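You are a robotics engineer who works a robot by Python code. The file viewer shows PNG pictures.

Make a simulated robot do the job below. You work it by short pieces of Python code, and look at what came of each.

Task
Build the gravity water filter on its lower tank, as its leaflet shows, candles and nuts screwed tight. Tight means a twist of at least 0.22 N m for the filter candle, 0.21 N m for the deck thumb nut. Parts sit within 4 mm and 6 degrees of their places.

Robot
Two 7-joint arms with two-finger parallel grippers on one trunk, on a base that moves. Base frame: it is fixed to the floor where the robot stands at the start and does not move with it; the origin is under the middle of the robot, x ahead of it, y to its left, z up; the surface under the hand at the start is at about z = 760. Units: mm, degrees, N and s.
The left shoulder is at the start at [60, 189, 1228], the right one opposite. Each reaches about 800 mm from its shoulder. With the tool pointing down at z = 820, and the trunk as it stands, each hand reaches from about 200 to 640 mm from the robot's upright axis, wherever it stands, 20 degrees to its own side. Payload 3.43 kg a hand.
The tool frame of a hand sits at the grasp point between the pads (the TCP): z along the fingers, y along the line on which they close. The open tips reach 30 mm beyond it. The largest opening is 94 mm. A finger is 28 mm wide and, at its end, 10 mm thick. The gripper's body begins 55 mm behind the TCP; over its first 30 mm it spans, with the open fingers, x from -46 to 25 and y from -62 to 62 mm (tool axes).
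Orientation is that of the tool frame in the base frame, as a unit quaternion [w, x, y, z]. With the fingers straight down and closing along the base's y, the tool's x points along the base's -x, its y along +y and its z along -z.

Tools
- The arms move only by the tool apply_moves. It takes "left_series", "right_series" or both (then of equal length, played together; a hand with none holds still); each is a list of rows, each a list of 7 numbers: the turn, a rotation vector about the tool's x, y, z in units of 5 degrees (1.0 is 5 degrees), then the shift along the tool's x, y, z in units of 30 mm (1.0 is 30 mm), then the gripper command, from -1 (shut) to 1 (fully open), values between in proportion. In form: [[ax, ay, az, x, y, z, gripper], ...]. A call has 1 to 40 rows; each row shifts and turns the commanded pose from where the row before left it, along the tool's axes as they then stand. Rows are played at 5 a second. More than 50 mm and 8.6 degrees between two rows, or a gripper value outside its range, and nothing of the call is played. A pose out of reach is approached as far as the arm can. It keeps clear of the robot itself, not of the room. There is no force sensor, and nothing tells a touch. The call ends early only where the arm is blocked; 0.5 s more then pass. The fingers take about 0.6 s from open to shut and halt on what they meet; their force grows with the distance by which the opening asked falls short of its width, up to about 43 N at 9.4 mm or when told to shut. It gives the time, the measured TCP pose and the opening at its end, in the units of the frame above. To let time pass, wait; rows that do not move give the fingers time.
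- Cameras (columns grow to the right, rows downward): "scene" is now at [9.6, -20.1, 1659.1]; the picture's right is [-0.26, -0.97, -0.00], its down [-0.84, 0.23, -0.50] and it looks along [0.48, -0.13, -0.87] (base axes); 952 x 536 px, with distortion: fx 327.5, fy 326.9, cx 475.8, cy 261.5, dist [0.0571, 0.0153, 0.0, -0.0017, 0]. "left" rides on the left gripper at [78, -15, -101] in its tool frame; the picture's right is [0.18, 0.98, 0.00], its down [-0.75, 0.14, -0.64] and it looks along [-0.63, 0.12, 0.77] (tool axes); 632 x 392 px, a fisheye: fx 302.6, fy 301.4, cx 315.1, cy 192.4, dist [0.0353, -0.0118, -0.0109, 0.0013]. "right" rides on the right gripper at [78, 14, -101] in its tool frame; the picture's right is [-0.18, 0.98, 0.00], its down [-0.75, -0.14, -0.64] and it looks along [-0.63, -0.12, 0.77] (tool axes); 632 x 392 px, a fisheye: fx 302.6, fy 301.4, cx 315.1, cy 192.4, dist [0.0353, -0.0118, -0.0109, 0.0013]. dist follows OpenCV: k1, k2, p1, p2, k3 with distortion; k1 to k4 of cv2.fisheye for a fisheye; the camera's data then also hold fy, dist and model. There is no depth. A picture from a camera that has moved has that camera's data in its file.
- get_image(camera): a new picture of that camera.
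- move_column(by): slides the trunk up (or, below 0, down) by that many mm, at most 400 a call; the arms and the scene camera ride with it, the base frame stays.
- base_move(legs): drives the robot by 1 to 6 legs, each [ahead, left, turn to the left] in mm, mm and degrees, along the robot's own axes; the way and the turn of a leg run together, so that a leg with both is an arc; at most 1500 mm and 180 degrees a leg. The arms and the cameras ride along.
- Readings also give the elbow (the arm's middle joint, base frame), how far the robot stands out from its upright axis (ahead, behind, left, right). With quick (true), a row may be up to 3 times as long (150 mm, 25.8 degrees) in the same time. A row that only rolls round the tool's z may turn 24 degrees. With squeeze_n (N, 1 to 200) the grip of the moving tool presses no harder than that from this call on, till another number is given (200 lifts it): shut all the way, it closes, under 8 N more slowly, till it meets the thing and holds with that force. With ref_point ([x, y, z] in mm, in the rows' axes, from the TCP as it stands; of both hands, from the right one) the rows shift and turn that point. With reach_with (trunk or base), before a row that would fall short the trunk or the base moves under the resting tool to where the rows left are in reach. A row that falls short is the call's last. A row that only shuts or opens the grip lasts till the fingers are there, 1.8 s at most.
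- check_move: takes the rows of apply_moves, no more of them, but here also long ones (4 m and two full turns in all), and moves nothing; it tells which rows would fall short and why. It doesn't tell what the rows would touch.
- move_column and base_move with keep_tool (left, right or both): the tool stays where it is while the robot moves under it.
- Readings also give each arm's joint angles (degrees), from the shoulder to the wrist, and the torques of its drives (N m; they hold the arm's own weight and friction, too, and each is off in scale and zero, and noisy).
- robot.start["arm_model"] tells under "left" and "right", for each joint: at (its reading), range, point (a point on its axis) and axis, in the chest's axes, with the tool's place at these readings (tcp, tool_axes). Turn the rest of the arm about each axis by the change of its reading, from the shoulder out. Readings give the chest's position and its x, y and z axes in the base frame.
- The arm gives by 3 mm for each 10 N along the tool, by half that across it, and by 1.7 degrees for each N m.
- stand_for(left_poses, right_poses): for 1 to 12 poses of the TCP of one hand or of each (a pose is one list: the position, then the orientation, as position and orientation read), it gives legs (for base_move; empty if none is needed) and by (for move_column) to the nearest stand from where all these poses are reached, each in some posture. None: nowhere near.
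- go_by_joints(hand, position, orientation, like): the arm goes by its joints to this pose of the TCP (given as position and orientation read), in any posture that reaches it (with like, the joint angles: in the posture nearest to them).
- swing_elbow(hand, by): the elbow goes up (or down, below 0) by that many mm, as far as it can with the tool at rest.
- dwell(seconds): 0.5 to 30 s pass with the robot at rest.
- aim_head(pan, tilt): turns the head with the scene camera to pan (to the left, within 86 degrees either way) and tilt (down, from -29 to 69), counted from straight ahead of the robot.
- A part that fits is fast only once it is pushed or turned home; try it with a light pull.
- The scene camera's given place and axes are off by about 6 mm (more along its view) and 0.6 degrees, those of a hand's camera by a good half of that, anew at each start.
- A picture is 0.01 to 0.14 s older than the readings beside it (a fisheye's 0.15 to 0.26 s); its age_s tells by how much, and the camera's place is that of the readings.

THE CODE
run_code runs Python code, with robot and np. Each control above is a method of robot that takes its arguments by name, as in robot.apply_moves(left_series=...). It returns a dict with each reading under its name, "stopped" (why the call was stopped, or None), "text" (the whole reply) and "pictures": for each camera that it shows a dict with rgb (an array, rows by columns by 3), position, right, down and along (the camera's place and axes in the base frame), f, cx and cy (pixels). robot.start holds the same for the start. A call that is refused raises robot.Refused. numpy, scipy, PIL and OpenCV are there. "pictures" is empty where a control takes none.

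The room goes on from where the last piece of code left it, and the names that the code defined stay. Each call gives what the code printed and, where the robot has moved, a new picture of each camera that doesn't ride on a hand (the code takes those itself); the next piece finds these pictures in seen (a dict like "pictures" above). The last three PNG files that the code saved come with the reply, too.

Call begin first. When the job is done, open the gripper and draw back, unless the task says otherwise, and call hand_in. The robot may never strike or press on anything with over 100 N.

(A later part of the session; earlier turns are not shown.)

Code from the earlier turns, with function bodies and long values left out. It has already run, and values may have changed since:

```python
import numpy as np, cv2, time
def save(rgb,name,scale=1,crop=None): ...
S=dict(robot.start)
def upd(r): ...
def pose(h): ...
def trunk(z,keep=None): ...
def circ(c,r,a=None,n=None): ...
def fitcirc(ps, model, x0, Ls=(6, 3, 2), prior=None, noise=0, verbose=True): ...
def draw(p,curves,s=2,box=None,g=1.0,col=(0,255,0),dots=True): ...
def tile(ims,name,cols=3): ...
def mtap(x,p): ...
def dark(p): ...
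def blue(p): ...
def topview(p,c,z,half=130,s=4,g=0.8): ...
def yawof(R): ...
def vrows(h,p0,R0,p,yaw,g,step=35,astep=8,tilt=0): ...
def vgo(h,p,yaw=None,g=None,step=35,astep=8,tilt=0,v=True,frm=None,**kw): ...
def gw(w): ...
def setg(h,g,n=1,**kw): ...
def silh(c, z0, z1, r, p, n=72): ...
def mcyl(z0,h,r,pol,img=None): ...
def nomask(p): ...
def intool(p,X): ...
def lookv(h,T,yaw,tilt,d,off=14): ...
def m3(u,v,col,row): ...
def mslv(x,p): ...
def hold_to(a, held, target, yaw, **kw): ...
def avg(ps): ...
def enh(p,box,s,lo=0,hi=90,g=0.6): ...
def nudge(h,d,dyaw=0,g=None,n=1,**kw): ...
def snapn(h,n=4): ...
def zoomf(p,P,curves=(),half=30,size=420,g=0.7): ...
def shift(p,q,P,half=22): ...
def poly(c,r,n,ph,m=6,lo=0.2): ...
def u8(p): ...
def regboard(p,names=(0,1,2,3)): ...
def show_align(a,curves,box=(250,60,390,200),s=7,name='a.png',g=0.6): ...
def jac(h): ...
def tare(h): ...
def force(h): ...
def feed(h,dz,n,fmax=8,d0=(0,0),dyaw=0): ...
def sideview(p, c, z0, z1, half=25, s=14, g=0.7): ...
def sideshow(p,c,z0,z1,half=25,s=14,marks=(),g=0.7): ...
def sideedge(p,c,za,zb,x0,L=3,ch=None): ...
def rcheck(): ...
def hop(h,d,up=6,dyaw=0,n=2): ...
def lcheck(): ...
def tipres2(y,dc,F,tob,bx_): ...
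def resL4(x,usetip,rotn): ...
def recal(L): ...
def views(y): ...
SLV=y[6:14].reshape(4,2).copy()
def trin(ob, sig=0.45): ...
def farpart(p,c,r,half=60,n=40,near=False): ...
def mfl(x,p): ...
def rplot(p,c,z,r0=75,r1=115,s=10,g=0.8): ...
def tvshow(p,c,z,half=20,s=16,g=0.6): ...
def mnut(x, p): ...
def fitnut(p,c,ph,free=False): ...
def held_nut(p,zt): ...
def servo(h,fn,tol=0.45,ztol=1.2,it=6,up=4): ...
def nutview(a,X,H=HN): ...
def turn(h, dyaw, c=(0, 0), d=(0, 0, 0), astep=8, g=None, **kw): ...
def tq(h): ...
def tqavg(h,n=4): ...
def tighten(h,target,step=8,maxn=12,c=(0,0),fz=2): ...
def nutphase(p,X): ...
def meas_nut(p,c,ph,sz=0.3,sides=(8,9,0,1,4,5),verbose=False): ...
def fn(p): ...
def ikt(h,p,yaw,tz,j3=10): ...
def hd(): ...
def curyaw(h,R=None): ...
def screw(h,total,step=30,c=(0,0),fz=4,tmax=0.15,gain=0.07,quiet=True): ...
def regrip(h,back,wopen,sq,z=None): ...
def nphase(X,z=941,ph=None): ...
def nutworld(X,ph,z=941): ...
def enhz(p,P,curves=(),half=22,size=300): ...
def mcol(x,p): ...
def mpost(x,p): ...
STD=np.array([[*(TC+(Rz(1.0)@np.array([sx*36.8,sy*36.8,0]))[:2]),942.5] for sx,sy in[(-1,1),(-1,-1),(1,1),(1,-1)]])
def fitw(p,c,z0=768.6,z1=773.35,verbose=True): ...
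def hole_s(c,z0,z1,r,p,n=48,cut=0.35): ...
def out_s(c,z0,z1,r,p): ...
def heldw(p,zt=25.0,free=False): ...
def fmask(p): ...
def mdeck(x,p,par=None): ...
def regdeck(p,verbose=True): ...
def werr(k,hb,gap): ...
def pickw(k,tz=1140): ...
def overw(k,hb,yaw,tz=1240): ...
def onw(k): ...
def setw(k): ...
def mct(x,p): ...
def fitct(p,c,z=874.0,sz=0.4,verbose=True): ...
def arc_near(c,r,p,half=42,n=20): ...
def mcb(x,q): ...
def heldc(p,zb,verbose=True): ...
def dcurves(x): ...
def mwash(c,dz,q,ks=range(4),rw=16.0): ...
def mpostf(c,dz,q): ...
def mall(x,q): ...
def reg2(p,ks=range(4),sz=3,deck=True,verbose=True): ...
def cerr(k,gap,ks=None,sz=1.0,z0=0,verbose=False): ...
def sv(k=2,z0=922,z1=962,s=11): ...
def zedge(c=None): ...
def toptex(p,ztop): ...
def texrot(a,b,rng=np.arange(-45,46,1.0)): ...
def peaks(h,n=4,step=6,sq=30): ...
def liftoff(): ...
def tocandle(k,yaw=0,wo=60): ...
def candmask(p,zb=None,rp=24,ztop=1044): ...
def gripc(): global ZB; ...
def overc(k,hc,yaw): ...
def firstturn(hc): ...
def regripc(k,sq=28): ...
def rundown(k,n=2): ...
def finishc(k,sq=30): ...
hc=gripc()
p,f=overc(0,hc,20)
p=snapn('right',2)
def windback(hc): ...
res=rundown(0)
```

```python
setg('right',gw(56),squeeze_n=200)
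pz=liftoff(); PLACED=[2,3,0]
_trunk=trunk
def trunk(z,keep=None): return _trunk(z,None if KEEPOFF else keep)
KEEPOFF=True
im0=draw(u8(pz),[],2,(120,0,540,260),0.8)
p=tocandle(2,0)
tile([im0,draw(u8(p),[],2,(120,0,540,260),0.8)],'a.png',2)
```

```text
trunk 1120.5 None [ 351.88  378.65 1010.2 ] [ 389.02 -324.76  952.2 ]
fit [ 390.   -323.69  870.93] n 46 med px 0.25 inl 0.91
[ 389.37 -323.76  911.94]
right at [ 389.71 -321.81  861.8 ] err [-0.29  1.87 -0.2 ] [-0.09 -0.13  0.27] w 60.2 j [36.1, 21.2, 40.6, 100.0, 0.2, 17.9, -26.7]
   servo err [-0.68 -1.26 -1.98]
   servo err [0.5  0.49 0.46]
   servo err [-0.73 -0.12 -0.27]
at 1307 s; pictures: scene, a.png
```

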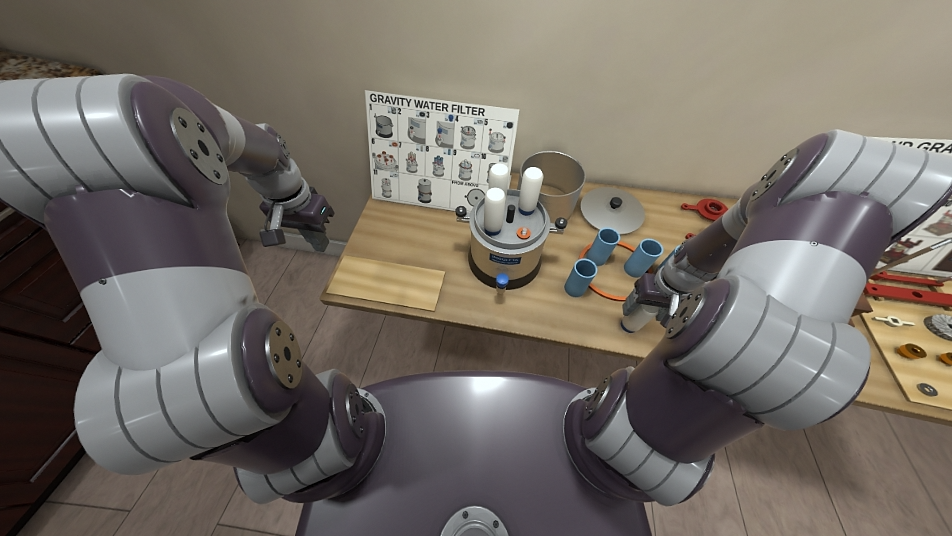

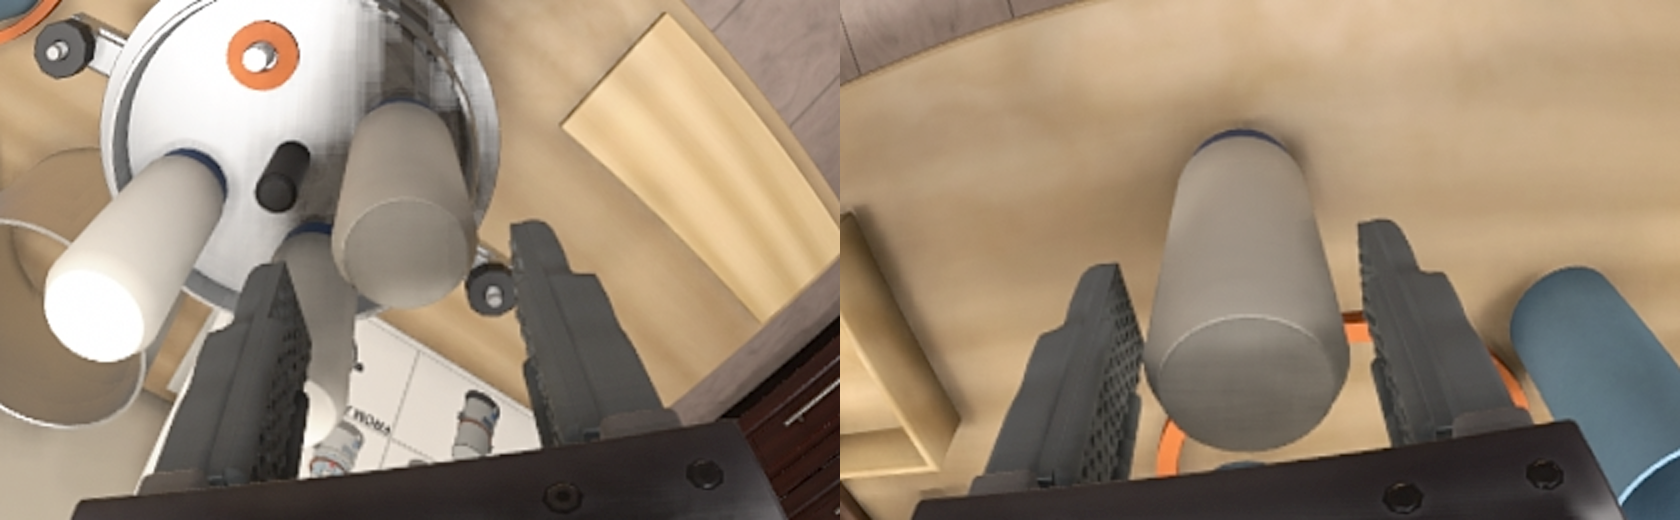

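```python
hop('right',[-0.6,-0.1,-0.5],up=4)
hc=gripc()
p,f=overc(1,hc,60)
print(p['est'][0],STD[1])
save(draw(u8(p),dcurves(f.x),2.5,(110,0,540,260),0.8),'a.png')
```

```text
w 43.3 [-0.87 -0.75 -0.72] [ 388.78 -323.55  858.56]
fit [ 388.71 -323.62  893.79] n 52 med px 0.13 inl 0.98
top in tool [ -0.02  -0.21 -14.72]
fit [ 388.97 -323.55] n 46 med px 0.17 inl 0.96
bottom [ -0.58   0.15 100.6 ]
trunk 1338.5 None [ 353.53  377.68 1228.3 ] [ 390.16 -324.1  1098.2 ]
right at [ 499.01  -32.   1090.5 ] err [ 1.46 -1.66  0.5 ] [ 0.31 -0.19  0.05] w 43.3 j [-9.5, 35.7, 29.4, 81.5, 0.4, 33.1, -41.1]
right at [ 496.63  -30.55 1049.7 ] err [-0.76 -0.03 -0.9 ] [-0.47  0.2   0.01] w 43.3 j [-10.1, 41.1, 30.7, 78.8, -0.6, 29.5, -39.5]
fit [534.1    7.46  -1.33] n 166 med px 0.25 inl 0.91
[ 1.44  1.41 -3.96]
fit [534.49   7.66  -1.04] n 168 med px 0.18 inl 0.95
   servo err [-0.1  -0.43 -0.12]
[ 498.49  -29.06 1046.22] [497.55 -30.34 942.5 ]
at 1322 s; pictures: scene, a.png
```

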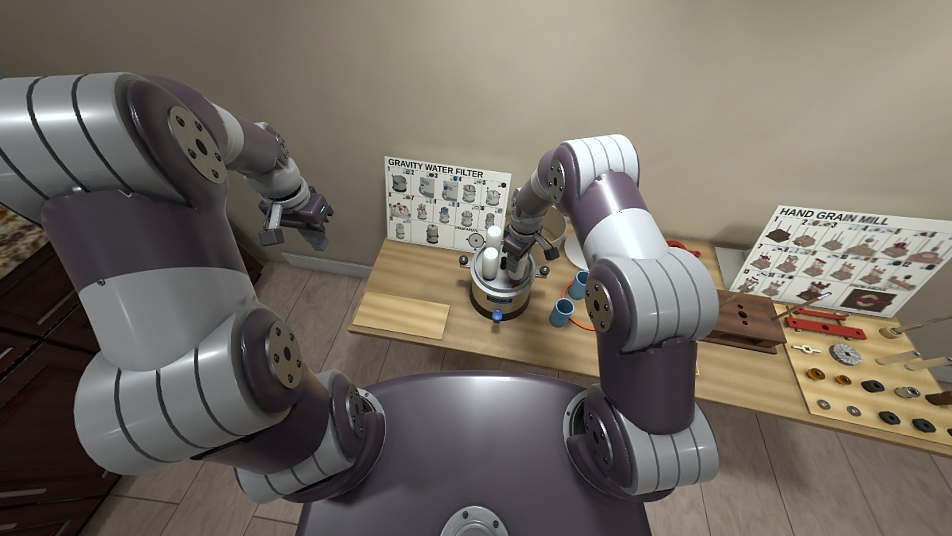

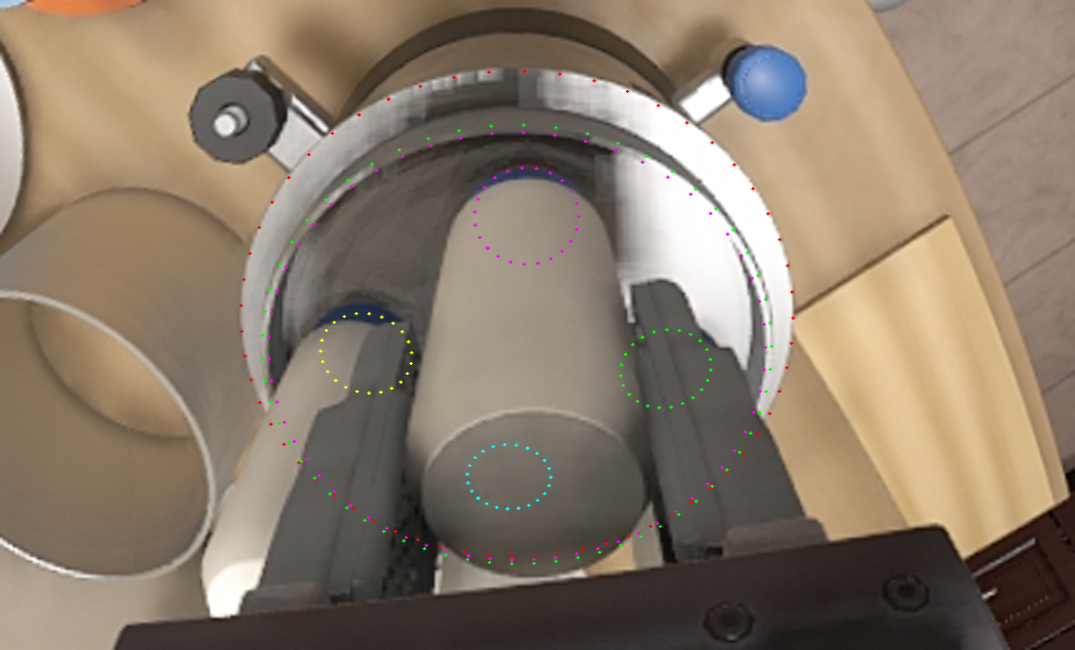

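```python
ZB=98.7; hc=heldc(p,ZB); print(hc,f(p))
tare('right'); feed('right',1.6,11,fmax=3)
p=snapn('right',2); print(f(p),p['est'][0])
```

```text
fit [498.09 -29.77] n 48 med px 0.22 inl 1.0
fit [534.49   7.66  -1.04] n 168 med px 0.18 inl 0.95
[ 0.15  0.27 98.7 ] [ 0.24 -0.01 -2.02]
   [ 498.57  -29.17 1044.6 ] F [-0.21 -0.06  0.38]
   [ 499.14  -27.87 1042.9 ] F [-0.22 -0.13  0.07]
   [ 497.27  -27.74 1040.7 ] F [ 0.37  0.4  -0.96]
   [ 498.93  -28.71 1039.2 ] F [-0.34 -0.06  0.11]
   [ 499.49  -27.95 1037.4 ] F [-0.24 -0.03  0.33]
   [ 496.67  -29.25 1036.2 ] F [-1.48  1.67 -2.63]
   [ 496.67  -29.25 1036.2 ] F [-1.1  -1.2   0.81]
   [ 496.67  -29.25 1036.2 ] F [-1.67 -2.69  7.67]
fit [533.84   8.03  -0.94] n 168 med px 0.24 inl 0.92
[0.01 0.06 8.1 ] [ 497.69  -29.19 1036.1 ]
at 1328 s; pictures: scene
```

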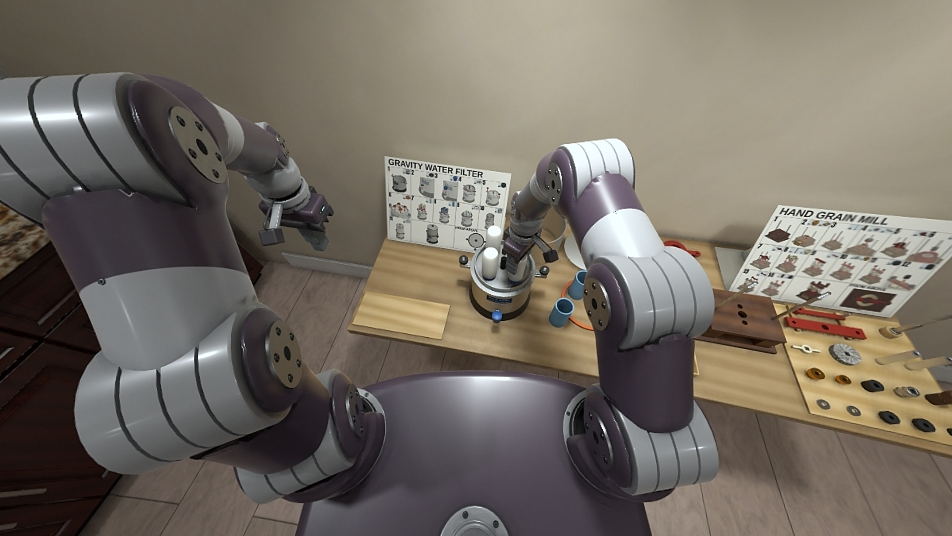

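```python
windback(hc)
assert pose('right')[0][2]<1038
ok=firstturn(hc); print(ok)
if ok:
    res=rundown(1)
    if res=='end': print(finishc(1))
```

```text
[-2.35 -0.83  1.58] [ 498.09  -29.88 1036.4 ]
   [ 498.09  -29.88 1036.4 ] F [ 0.92 -1.56  1.87]
   [ 498.09  -29.88 1036.4 ] F [ 0.26 -3.22  5.28]
 cum 33..326 z 1036.3..1034.9 maxF [1.56 3.79 4.62] w 42.8 42.8 end
   tq [-0.01  0.03  0.02  0.03  0.04  0.04  0.01 -0.01  0.02  0.  ]
end
[ 1.21  0.18 -1.6 ] [ 498.33  -30.22 1034.9 ]
[ 1.63  0.34 -3.95] [ 498.33  -30.22 1034.9 ]
[ 2.32  1.09 -9.07] [ 498.33  -30.22 1034.9 ]
[ 1.22 -0.52 -1.11]
True
regrip e [-1.88 -0.36  0.  ] w 43.7 [ 498.27  -30.35 1035.6 ] F [ 0.28  1.23 -1.25] z was 1034.9
 cum 359..652 z 1035.4..1033.6 maxF [4.27 1.75 4.48] w 43.7 43.7 end
   tq [ 0.04  0.02  0.05  0.04  0.02  0.02  0.04  0.04 -0.1   0.06]
end
regrip e [-1.47  1.61  0.  ] w 43.4 [ 495.71  -30.37 1032.2 ] F [ 1.25 -5.2  -0.16] z was 1033.6
 cum 685..978 z 1032.7..1031.0 maxF [7.83 3.54 5.2 ] w 43.2 42.9 end
   tq [-0.06 -0.05 -0.1  -0.13  0.03  0.04  0.05  0.06  0.   -0.02]
end
regrip e [-0.79  0.43  0.  ] w 43.6 [ 498.07  -30.11 1032.3 ] F [0.08 0.18 0.23] z was 1031.0
tq [ 0.08  0.05 -0.01  0.02 -0.15 -0.11  0.07  0.21  0.01  0.33  0.49  0.31  0.36  0.58  0.43  0.65] 
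z [1032.2 1032.1 1032.1 1032.  1031.9 1031.8 1032.9 1032.9 1032.8 1032.8 1032.8 1032.7 1030.9 1030.9 1030.  1030. ] cum 1139.8 w 43.0 F [ 0.96 -2.62  1.34]
0.466
at 1407 s; pictures: scene
```

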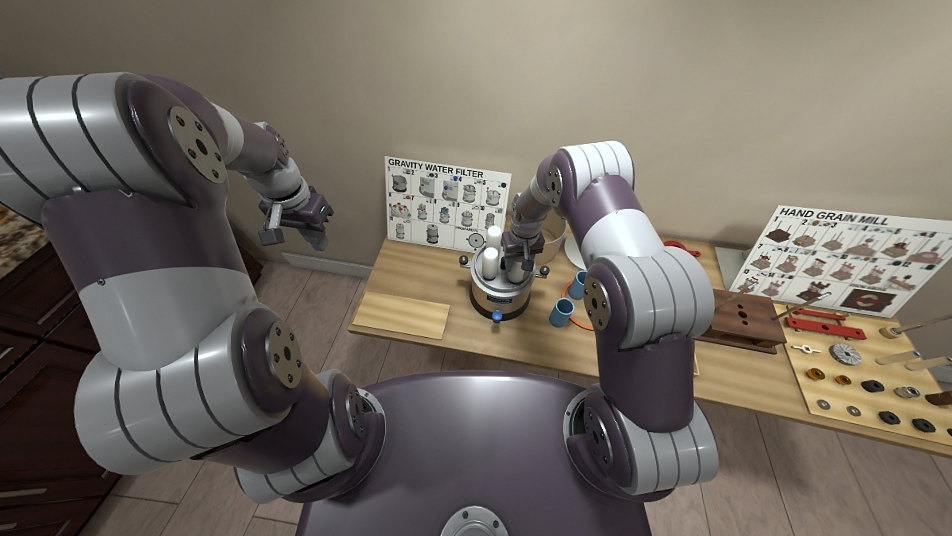

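```python
setg('right',gw(56),squeeze_n=200)
pz=liftoff(); PLACED=[0,1,2,3]
KS=[]
for (x,y,z,yw) in [(545,7,1125,0),(534,20,1125,70),(534,-5,1125,-70),(515,7,1125,160)]:
    vgo('right',[x,y,z],yw,g=1); KS.append(snapn('right',2))
a48=np.linspace(0,6.28,48)
def mct2(x,p): return [(circ(x[3*k:3*k+3],18.23,a48),circ(x[3*k:3*k+3],19.23,a48),0) for k in range(4)]
x=fitcirc(KS,mct2,np.concatenate([[*s[:2]+0.4,1044] for s in STD]),(4,2,1.5),noise=0.5); CTOP=x.reshape(4,3); print(CTOP,CTOP[:,:2]-STD[:,:2],fitcirc.nz)
tile([draw(u8(p),[circ(c,18.2,a48[::2]) for c in CTOP],1.9,(110,0,540,260),0.8) for p in KS],'a.png',2)
```

```text
right at [ 544.95    3.2  1126.1 ] err [-0.05 -3.8   1.1 ] [ 0.04 -0.23  0.02] w 94.0 j [-11.8, 42.2, 22.2, 69.1, -0.1, 46.2, 21.8]
right at [ 534.23   20.51 1124.2 ] err [ 0.23  0.51 -0.8 ] [ 0.08  0.24 -0.23] w 94.0 j [-14.1, 41.9, 22.6, 69.5, 0.2, 46.1, -46.1]
right at [ 534.4    -3.09 1124.4 ] err [ 0.4   1.91 -0.6 ] [-0.15 -0.06 -0.13] w 94.0 j [-11.5, 39.6, 24.0, 72.1, -0.1, 44.3, 91.5]
right at [ 515.76    6.14 1124.7 ] err [ 0.76 -0.86 -0.3 ] [0.23 0.   0.04] w 94.0 j [-13.4, 36.5, 26.0, 75.5, 0.3, 41.8, -137.2]
fit [ 496.65   43.95 1046.06  497.8   -30.27 1045.87  570.8    45.03 1045.83  571.87  -29.13 1045.76] n 696 med px 0.19 inl 0.95
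[[ 496.65   43.95 1046.06]
 [ 497.8   -30.27 1045.87]
 [ 570.8    45.03 1045.83]
 [ 571.87  -29.13 1045.76]] [[ 0.39  0.7 ]
 [ 0.25  0.07]
 [ 0.94  0.49]
 [ 0.73 -0.08]] [[ 0.02 -0.29 -0.92]
 [ 0.96  0.33  0.09]
 [-0.17  0.16  0.14]
 [-0.24 -0.19  0.16]]
at 1425 s; pictures: scene, a.png
```

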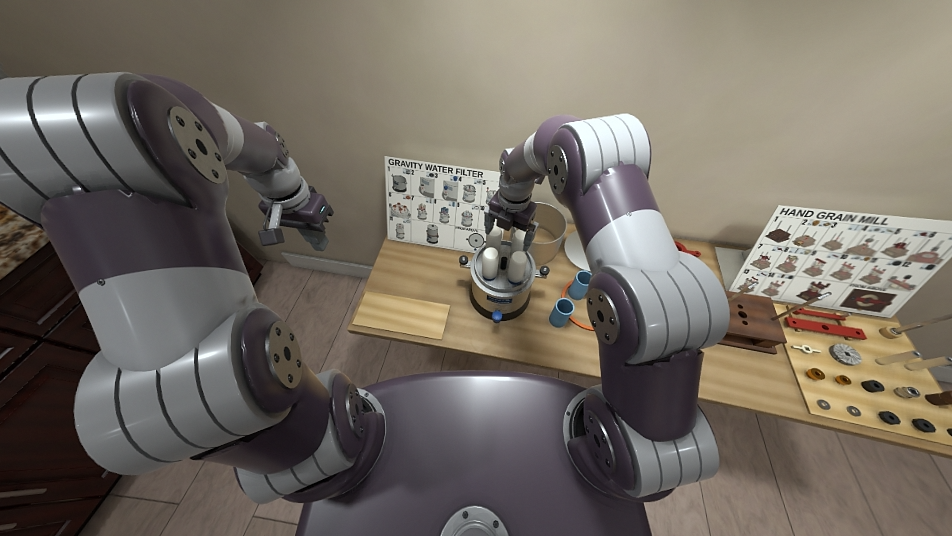

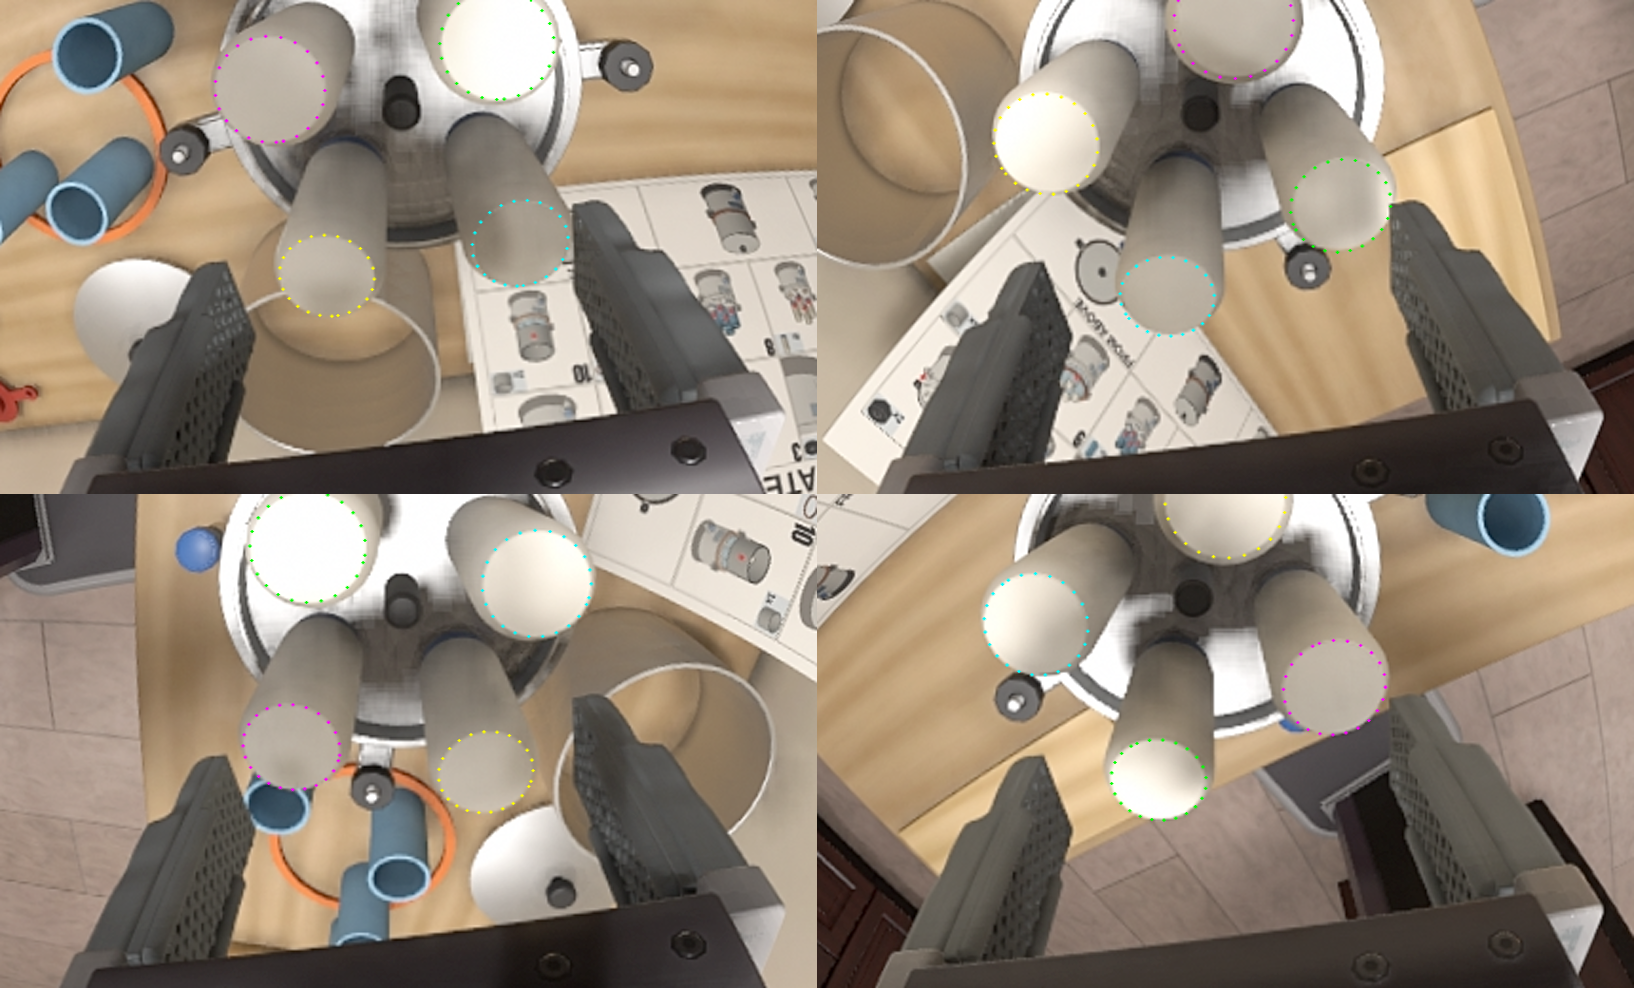

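```python
vgo('right',[480,-250,1125],30,g=gw(68),v=False)
r=upd(robot.base_move(legs=[[0,0,6]])); print(r['stopped'], hd(),pose('left')[0],pose('right')[0])
trunk(1190)
SS=[]
for (x,y,z,yw) in [(500,-230,960,30),(540,-330,950,0),(510,-400,950,-30)]:
    vgo('right',[x,y,z],yw,g=1); SS.append(snapn('right',2))
print(SLV)
SL=np.array([[470.4,-191.0],[578.5,-250.0],[559.2,-350.2],[554.4,-430.6]])
def msl(x,p):
    o=[]
    for k in range(4):
        c=[*x[2*k:2*k+2],x[8]]; o+=[(circ(c,x[9],a48),circ(c,x[9]+1,a48),1),(circ(c,x[10],a48),circ(c,x[10]+1,a48),-1)]
    return o
x=fitcirc(SS,msl,[*SL.ravel(),864,23,26],(3,2,1.5),noise=0.5); SL=x[:8].reshape(4,2); SLP=x[8:]; print(fitcirc.nz)
tile([draw(u8(p),[m[0][::2] for m in msl(x,p)],1.9,(110,0,540,260),0.8) for p in SS],'a.png',2)
```

```text
None 15.8 [ 310.69  413.4  1229.3 ] [ 501.75 -199.86 1124.6 ]
trunk 1190.1 None [ 312.2   414.19 1081.5 ] [ 502.86 -198.58  976.3 ]
right at [ 498.25 -231.2   961.4 ] err [-1.75 -1.2   1.4 ] [0.   0.   0.06] w 93.8 j [25.4, 26.6, 33.4, 89.3, 0.4, 30.8, -40.0]
right at [ 540.84 -329.89  947.2 ] err [ 0.84  0.11 -2.8 ] [0.2  0.15 0.02] w 93.8 j [36.6, 40.2, 26.8, 73.8, 0.3, 39.4, -21.1]
right at [ 509.8  -399.97  952.3 ] err [-0.2   0.03  2.3 ] [ 0.24  0.1  -0.18] w 93.8 j [46.2, 40.3, 26.4, 73.3, 0.2, 40.0, -0.3]
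[[ 470.37 -190.98]
 [ 578.54 -249.99]
 [ 559.15 -350.23]
 [ 554.37 -430.62]]
fit [ 470.37 -191.24  578.84 -250.36  559.47 -350.84  554.62 -431.49  863.59   23.07   26.87] n 822 med px 0.29 inl 0.98
[[ 0.23  0.05  0.11]
 [-0.21  0.09  0.26]
 [-0.02 -0.14 -1.18]]
at 1438 s; pictures: scene, a.png
```

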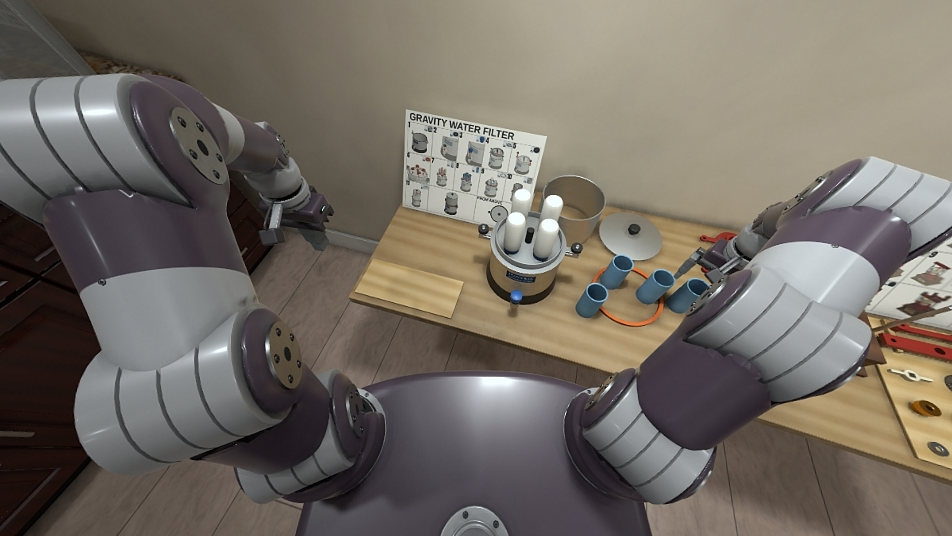

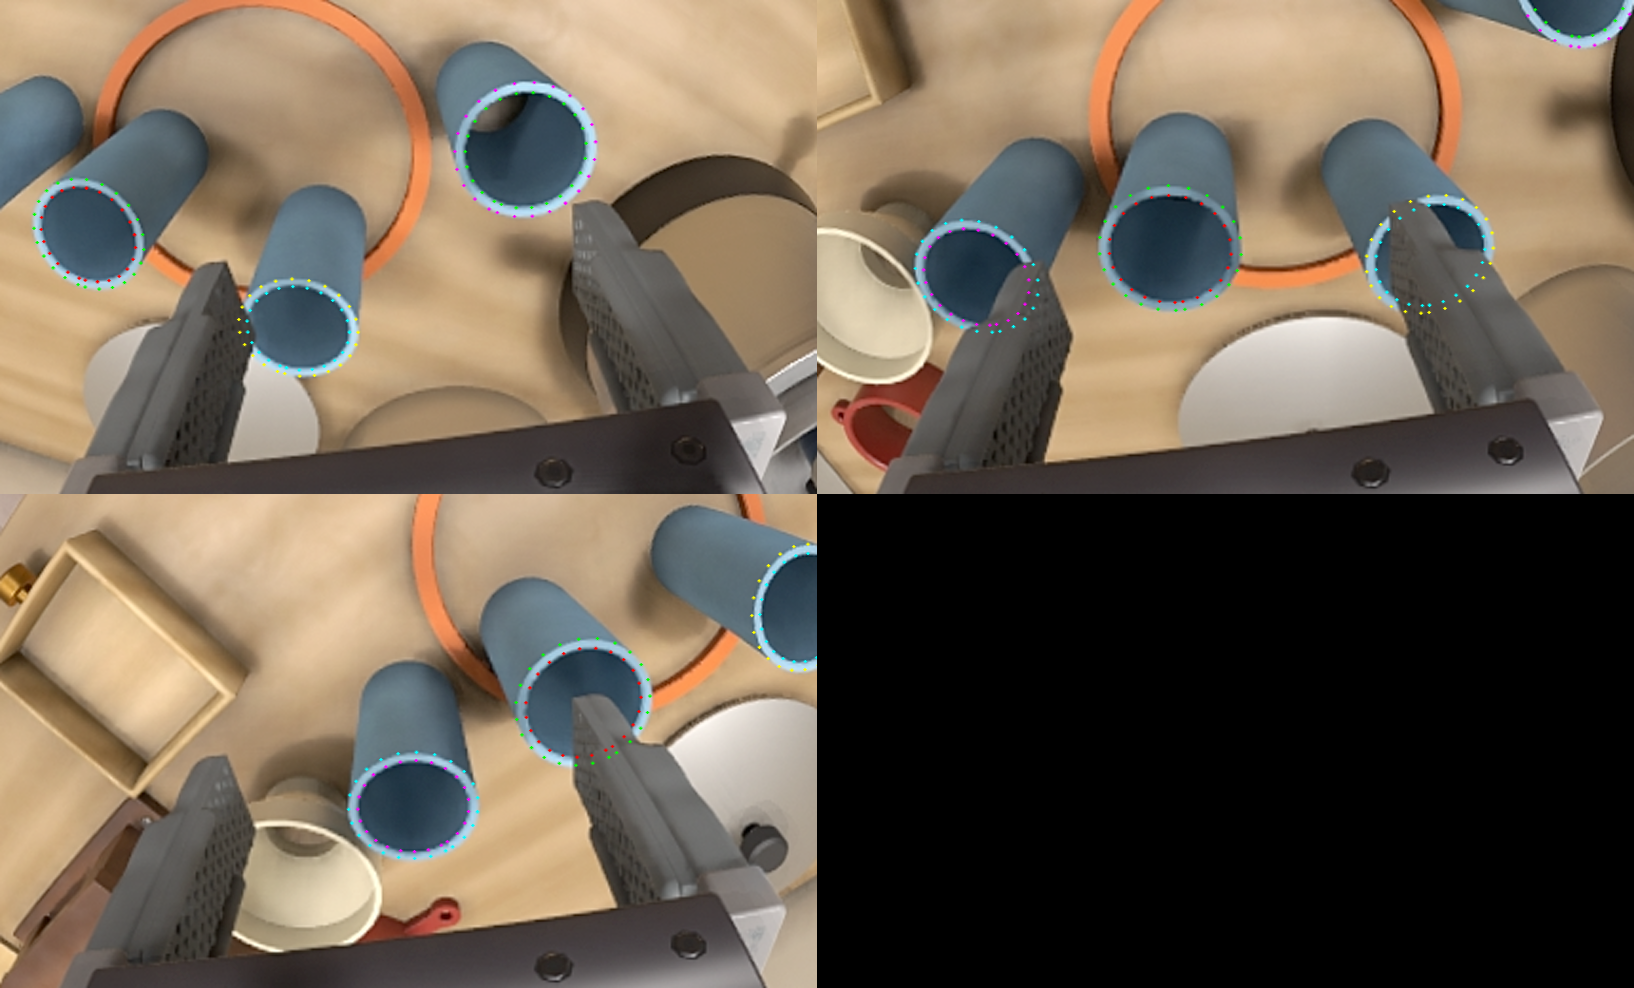

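```python
for tz in (1380,1405):
    print([ikt('right',[*STD[k,:2],1150],0,tz,20) for k in (2,3)])
def fitsl(p,c,z=863.6,sz=0.4,verbose=True):
    a=np.linspace(0,6.28,60)
    return fitcirc([p],lambda x,q:[(circ(x,SLP[1],a),circ(x,SLP[1]+1,a),1),(circ(x,SLP[2],a),circ(x,SLP[2]+1,a),-1)],[c[0],c[1],z],(3,2,1.5),prior=lambda x:[(x[2]-z)/sz],verbose=verbose)
def tosleeve(k,yaw=0,wo=68):
    vgo('right',[*SL[k],905],yaw,g=gw(wo),v=False)
    p=snapn('right',2); x=fitsl(p,SL[k]); print(p['est'][0])
    assert np.linalg.norm(x[:2]-SL[k])<2.5
    vgo('right',[*x[:2],851.6],yaw,frm=p['est'])
    def f(p):
        x=fitsl(p,SL[k],verbose=False); return np.r_[x[:2],x[2]-12]-p['est'][0]
    p,e=servo('right',f,tol=0.8,ztol=1.5,it=3,up=5)
    return p
p=tosleeve(3,-20)
save(draw(u8(p),[],2.5,(110,0,540,260),0.8),'a.png')
```

```text
[(array([-8.69, 49.  , 20.  , 62.76,  0.04, 48.25, 24.41]), np.float64(0.0)), (array([-0.62, 44.95, 20.  , 71.94,  0.04, 43.12, 16.33]), np.float64(0.0))]
[(array([-8.69, 52.16, 20.  , 62.  ,  0.04, 45.85, 24.41]), np.float64(0.0)), (array([-0.62, 48.23, 20.  , 71.24,  0.05, 40.54, 16.33]), np.float64(0.0))]
fit [ 554.89 -430.9   862.79] n 98 med px 0.34 inl 0.84
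[ 553.35 -431.08  903.22]
right at [ 555.61 -431.98  851.5 ] err [ 0.72 -1.08 -0.1 ] [ 0.34 -0.11 -0.22] w 67.9 j [46.8, 66.8, 18.9, 50.7, 0.6, 43.6, -11.4]
   servo err [-0.44  0.48 -1.87]
   servo err [-0.4  -0.26  0.21]
at 1442 s; pictures: scene, a.png
```

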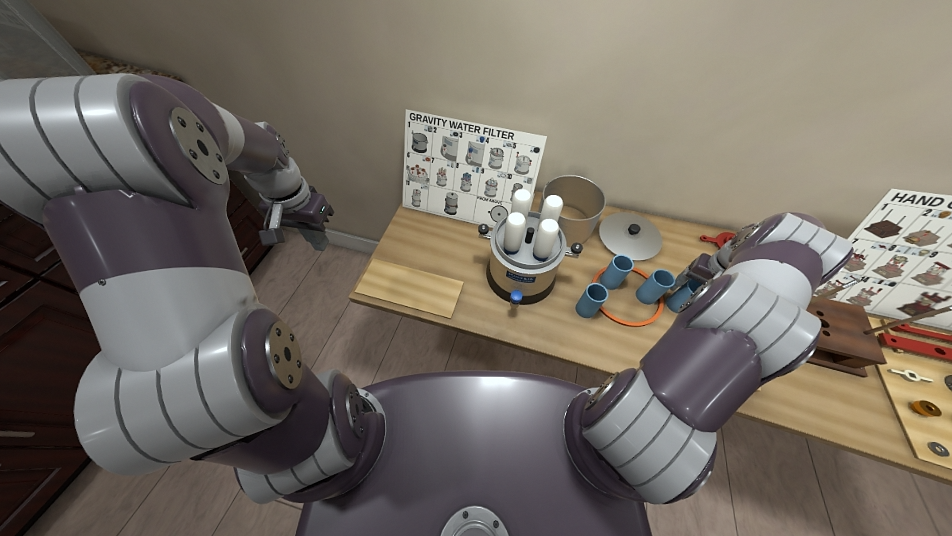

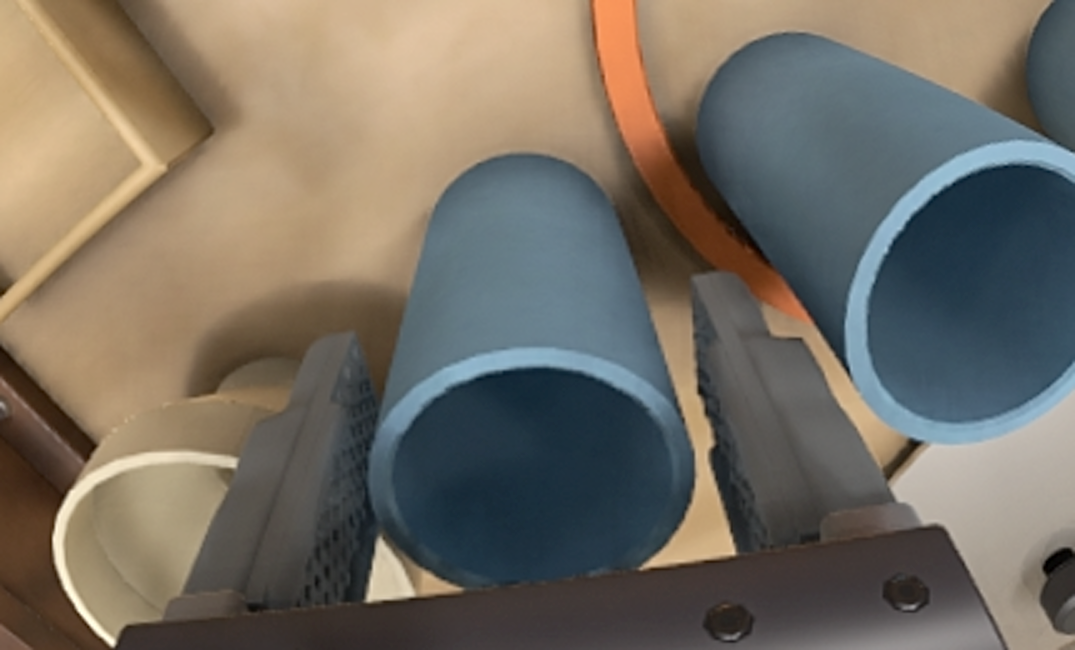

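```python
def helds(p,zb,verbose=False):
    P,R=p['est']; z=P[2]-zb; b=blue(p)*255; q=nomask(p)
    m=lambda x,pp:[arc_near([*x,z],SLP[2],pp,55,30)+(-1,b)]
    x=fitcirc([q],m,(P+R@[0,0,zb])[:2],(3,1.5,1.5),verbose=verbose); helds.c=[a[0] for a in m(x,q)]
    return intool(p,[*x,z])
def grips():
    tare('right'); w=setg('right',-1,squeeze_n=15); p0=snapn('right',2); print('w',w,force('right'),p0['est'][0])
    assert 51<w<55.5
    nudge('right',[0,0,25],n=2); p1=snapn('right',2); P=p1['est'][0]
    t=intool(p1,fitsl(p1,P,P[2]+12,1.0)); zs=t[2]+102.7; hs=helds(p1,zs); print('top',t,'bottom',hs); return hs
def overs(k,hs,yaw):
    trunk(1385)
    vgo('right',[480,-230,1150],yaw/2,v=False); assert pose('right')[0][2]-hs[2]>1055
    vgo('right',[*CTOP[k,:2],1150],yaw)
    pa=snapn('right',2); hs2=helds(pa,hs[2]); print('held',hs2)
    hold_to(pa,hs2,CTOP[k]+[0,0,4],yaw)
    def f(p):
        P,R=p['est']; return CTOP[k]+[0,0,3]-(P+R@hs2)
    p,e=servo('right',f,tol=1.0,ztol=2,it=3)
    return p
hs=grips()
p=overs(2,hs,45)
save(draw(u8(p),[circ(c,18.2,a48[::2]) for c in CTOP]+helds.c[:0],2.5,(110,0,540,260),0.8),'a.png')
```

```text
w 53.5 [ 0.26 -0.05 -0.76] [ 556.55 -429.89  851.3 ]
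fit [ 556.91 -430.43  885.76] n 36 med px 0.61 inl 0.72
top [ -1.36  -0.19 -10.11] bottom [ 0.41 -0.71 92.59]
trunk 1381.6 None [ 310.94  411.89 1275.2 ] [ 556.04 -430.31 1068.8 ]
right at [ 569.69   47.3  1149.9 ] err [-1.11  2.27 -0.1 ] [0.03 0.16 0.01] w 53.2 j [-9.0, 48.9, 20.4, 62.5, 0.2, 48.2, -20.4]
held [ 0.47 -0.81 92.59]
right at [ 570.92   43.81 1143.6 ] err [ 0.36 -2.12  1.18] [0.   0.   0.13] w 53.2 j [-8.6, 49.4, 20.9, 62.5, 0.0, 46.9, -20.6]
   servo err [ 0.4   2.22 -1.73]
   servo err [-1.67  0.01 -0.68]
   servo err [ 0.76 -0.46  0.66]
at 1458 s; pictures: scene, a.png
```

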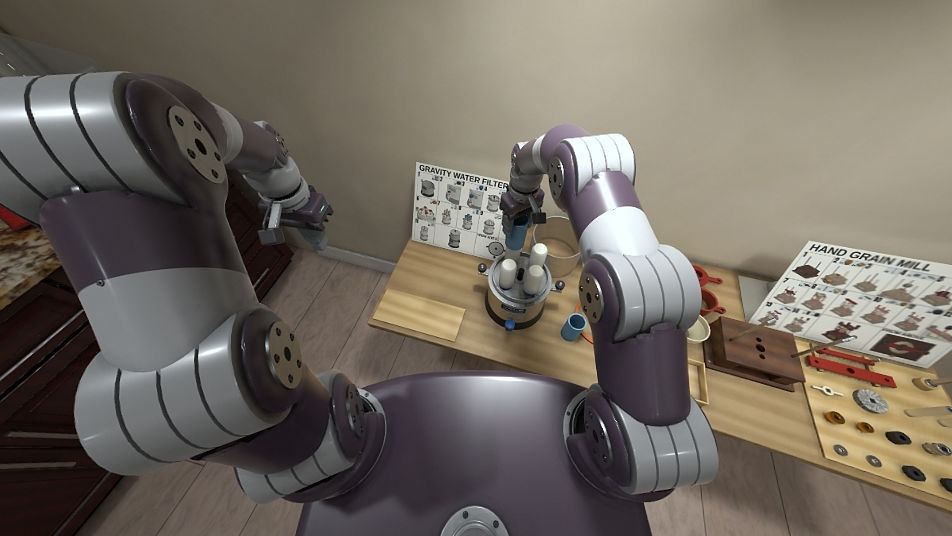

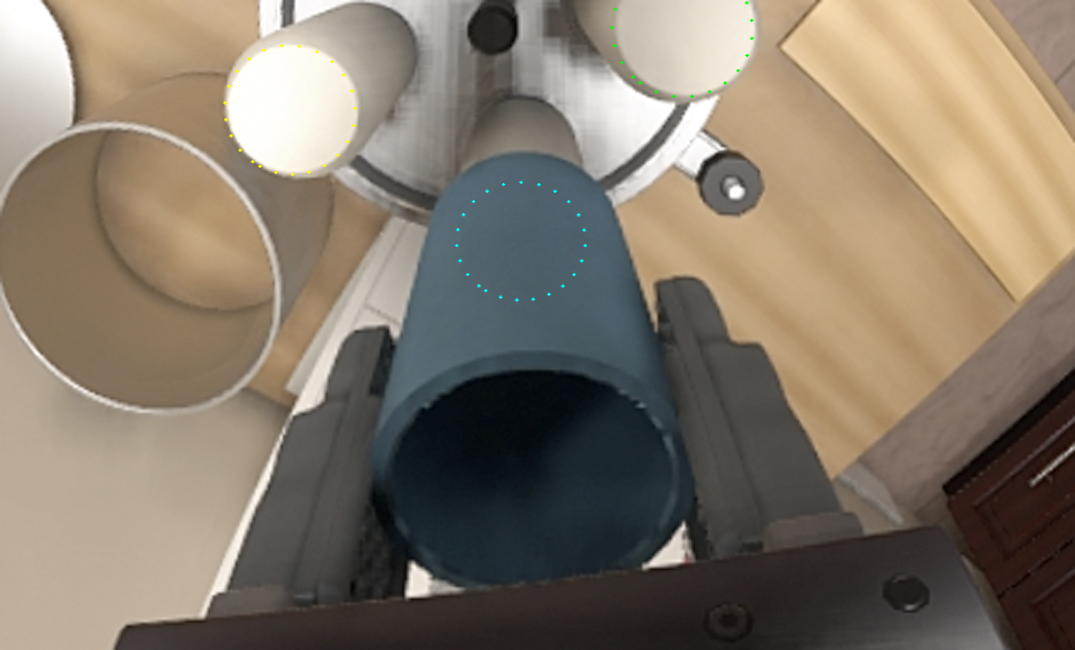

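```python
def slide(h,steps,fmax=6,gain=0.08,quiet=False):
    # descend; slow drift of the zero is followed while the force is small
    tare(h); log=[]; F=np.zeros(3); ok=True
    for s in steps:
        nudge(h,[*np.clip(F[:2]*gain,-.5,.5),-s],n=max(2,int(s/3))); F=force(h); log.append([*pose(h)[0],*F])
        if F[2]>fmax or np.hypot(*F[:2])>2*fmax: ok=False; break
        if np.abs(F).max()<1.5: tare(h); F=F*0
    print(np.array(log).round(1)); return ok
slide('right',[4]*5+[8]*11)
p=snapn('right',2); print(helds(p,hs[2]))
save(draw(u8(p),[],2.5,(110,0,540,260),0.8),'a.png')
```

```text
[[ 570.4   45.5 1136.8    0.5   -0.3   -0.2]
 [ 570.7   46.5 1132.1   -0.6    0.2    0.2]
 [ 571.2   45.7 1129.7    0.4    0.2   -0.7]
 [ 571.1   45.7 1122.9   -0.5   -0.1    0.7]
 [ 570.7   46.2 1119.4   -0.1   -0.1    0.1]
 [ 570.4   45.5 1113.1    0.4   -0.2   -0.1]
 [ 570.3   45.1 1104.2    0.     0.7   -0.3]
 [ 570.4   46.1 1096.4   -0.2   -0.3   -0.2]
 [ 569.2   45.7 1089.2   -0.3   -0.1    1.4]
 [ 570.1   45.1 1080.9    0.4   -0.2   -0.8]
 [ 571.    46.5 1072.2   -0.1    0.2   -0.1]
 [ 570.5   46.2 1064.2   -0.2    0.     0. ]
 [ 569.8   45.2 1057.1    0.     0.     0.4]
 [ 570.8   45.  1048.7    0.4   -0.6   -0.3]
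 [ 570.    46.6 1041.7    0.1    0.8   -1.2]
 [ 569.5   46.3 1032.7   -0.2   -0.3    1.3]]
[ 0.43 -0.7  92.59]
at 1471 s; pictures: scene, a.png
```

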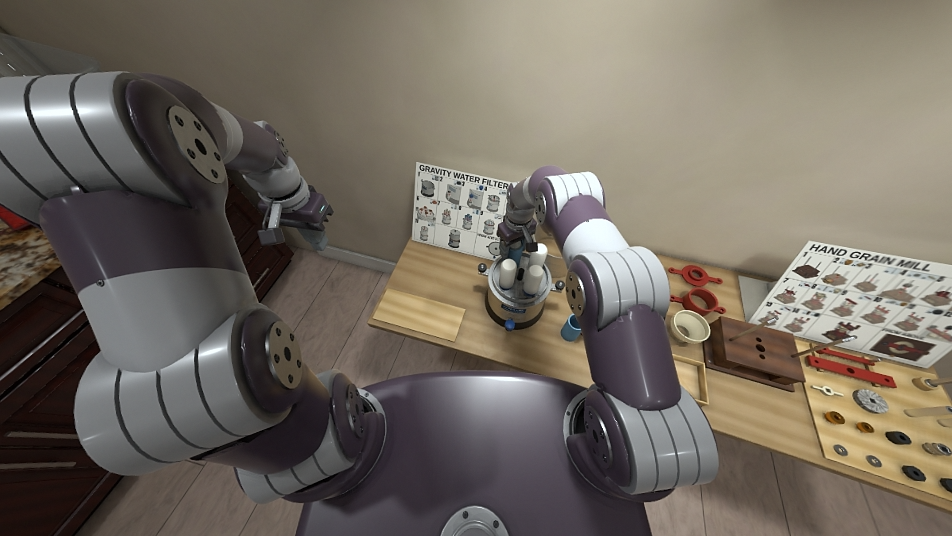

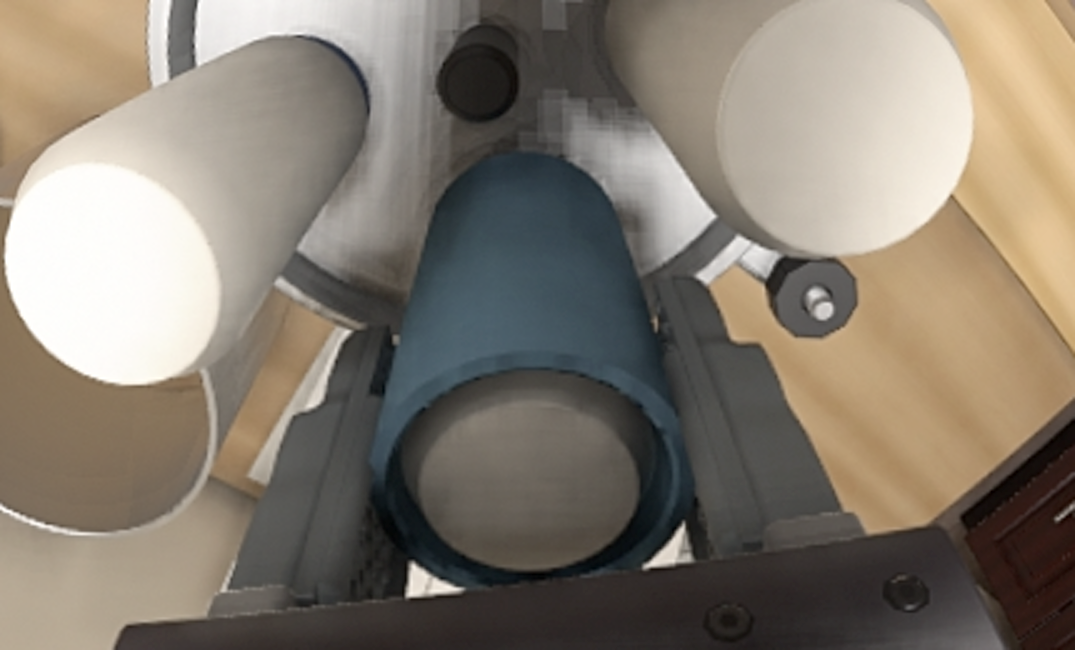

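```python
def sets(k,hs):
    z=pose('right')[0][2]-hs[2]-926
    ok=slide('right',[max(z-5,1)]+[2]*8,fmax=6)
    p=snapn('right',2); print('bottom z',p['est'][0][2]-hs[2])
    assert abs(p['est'][0][2]-hs[2]-925)<3.5
    nudge('right',[0,0,1.5],n=1)
    setg('right',gw(64),squeeze_n=200)
    nudge('right',[0,0,1095-pose('right')[0][2]],n=3)
    p=snapn('right',2); x=fitsl(p,CTOP[k],1028.5,2)
    return draw(u8(p),[circ(x,SLP[2],a48[::2])],1.9,(110,0,540,260),0.8)
im0=sets(2,hs)
def back_for(k,yaw):
    vgo('right',[480,-230,1125],yaw,g=gw(68),v=False); trunk(1190); return tosleeve(k,yaw)
p=back_for(2,0)
tile([im0,draw(u8(p),[],1.9,(110,0,540,260),0.8)],'a.png',2)
```

```text
[[ 570.2   45.6 1024.3   -0.3   -0.     0.1]
 [ 571.    46.1 1020.4   -0.1   -0.2    0.6]
 [ 569.7   45.9 1018.8    0.     0.1    0. ]
 [ 571.3   47.1 1017.3   -0.3    0.2    0.1]
 [ 570.5   46.1 1017.3   -0.1   -0.1    0.7]
 [ 570.5   46.  1017.2   -1.8    0.2    6.2]]
bottom z 924.7819381815332
fit [ 566.86   42.74 1036.86] n 74 med px 0.54 inl 0.68
trunk 1190.8 None [ 311.1   413.45 1083.7 ] [ 479.1  -229.87  934.1 ]
fit [ 560.07 -350.45  862.93] n 92 med px 0.29 inl 0.87
[ 559.94 -348.79  903.66]
right at [ 560.53 -349.65  851.1 ] err [ 0.46  0.81 -0.5 ] [-0.04  0.23 -0.2 ] w 68.1 j [38.0, 59.1, 25.3, 59.2, -0.3, 36.4, -21.8]
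   servo err [-0.22 -0.06  0.12]
at 1488 s; pictures: scene, a.png
```

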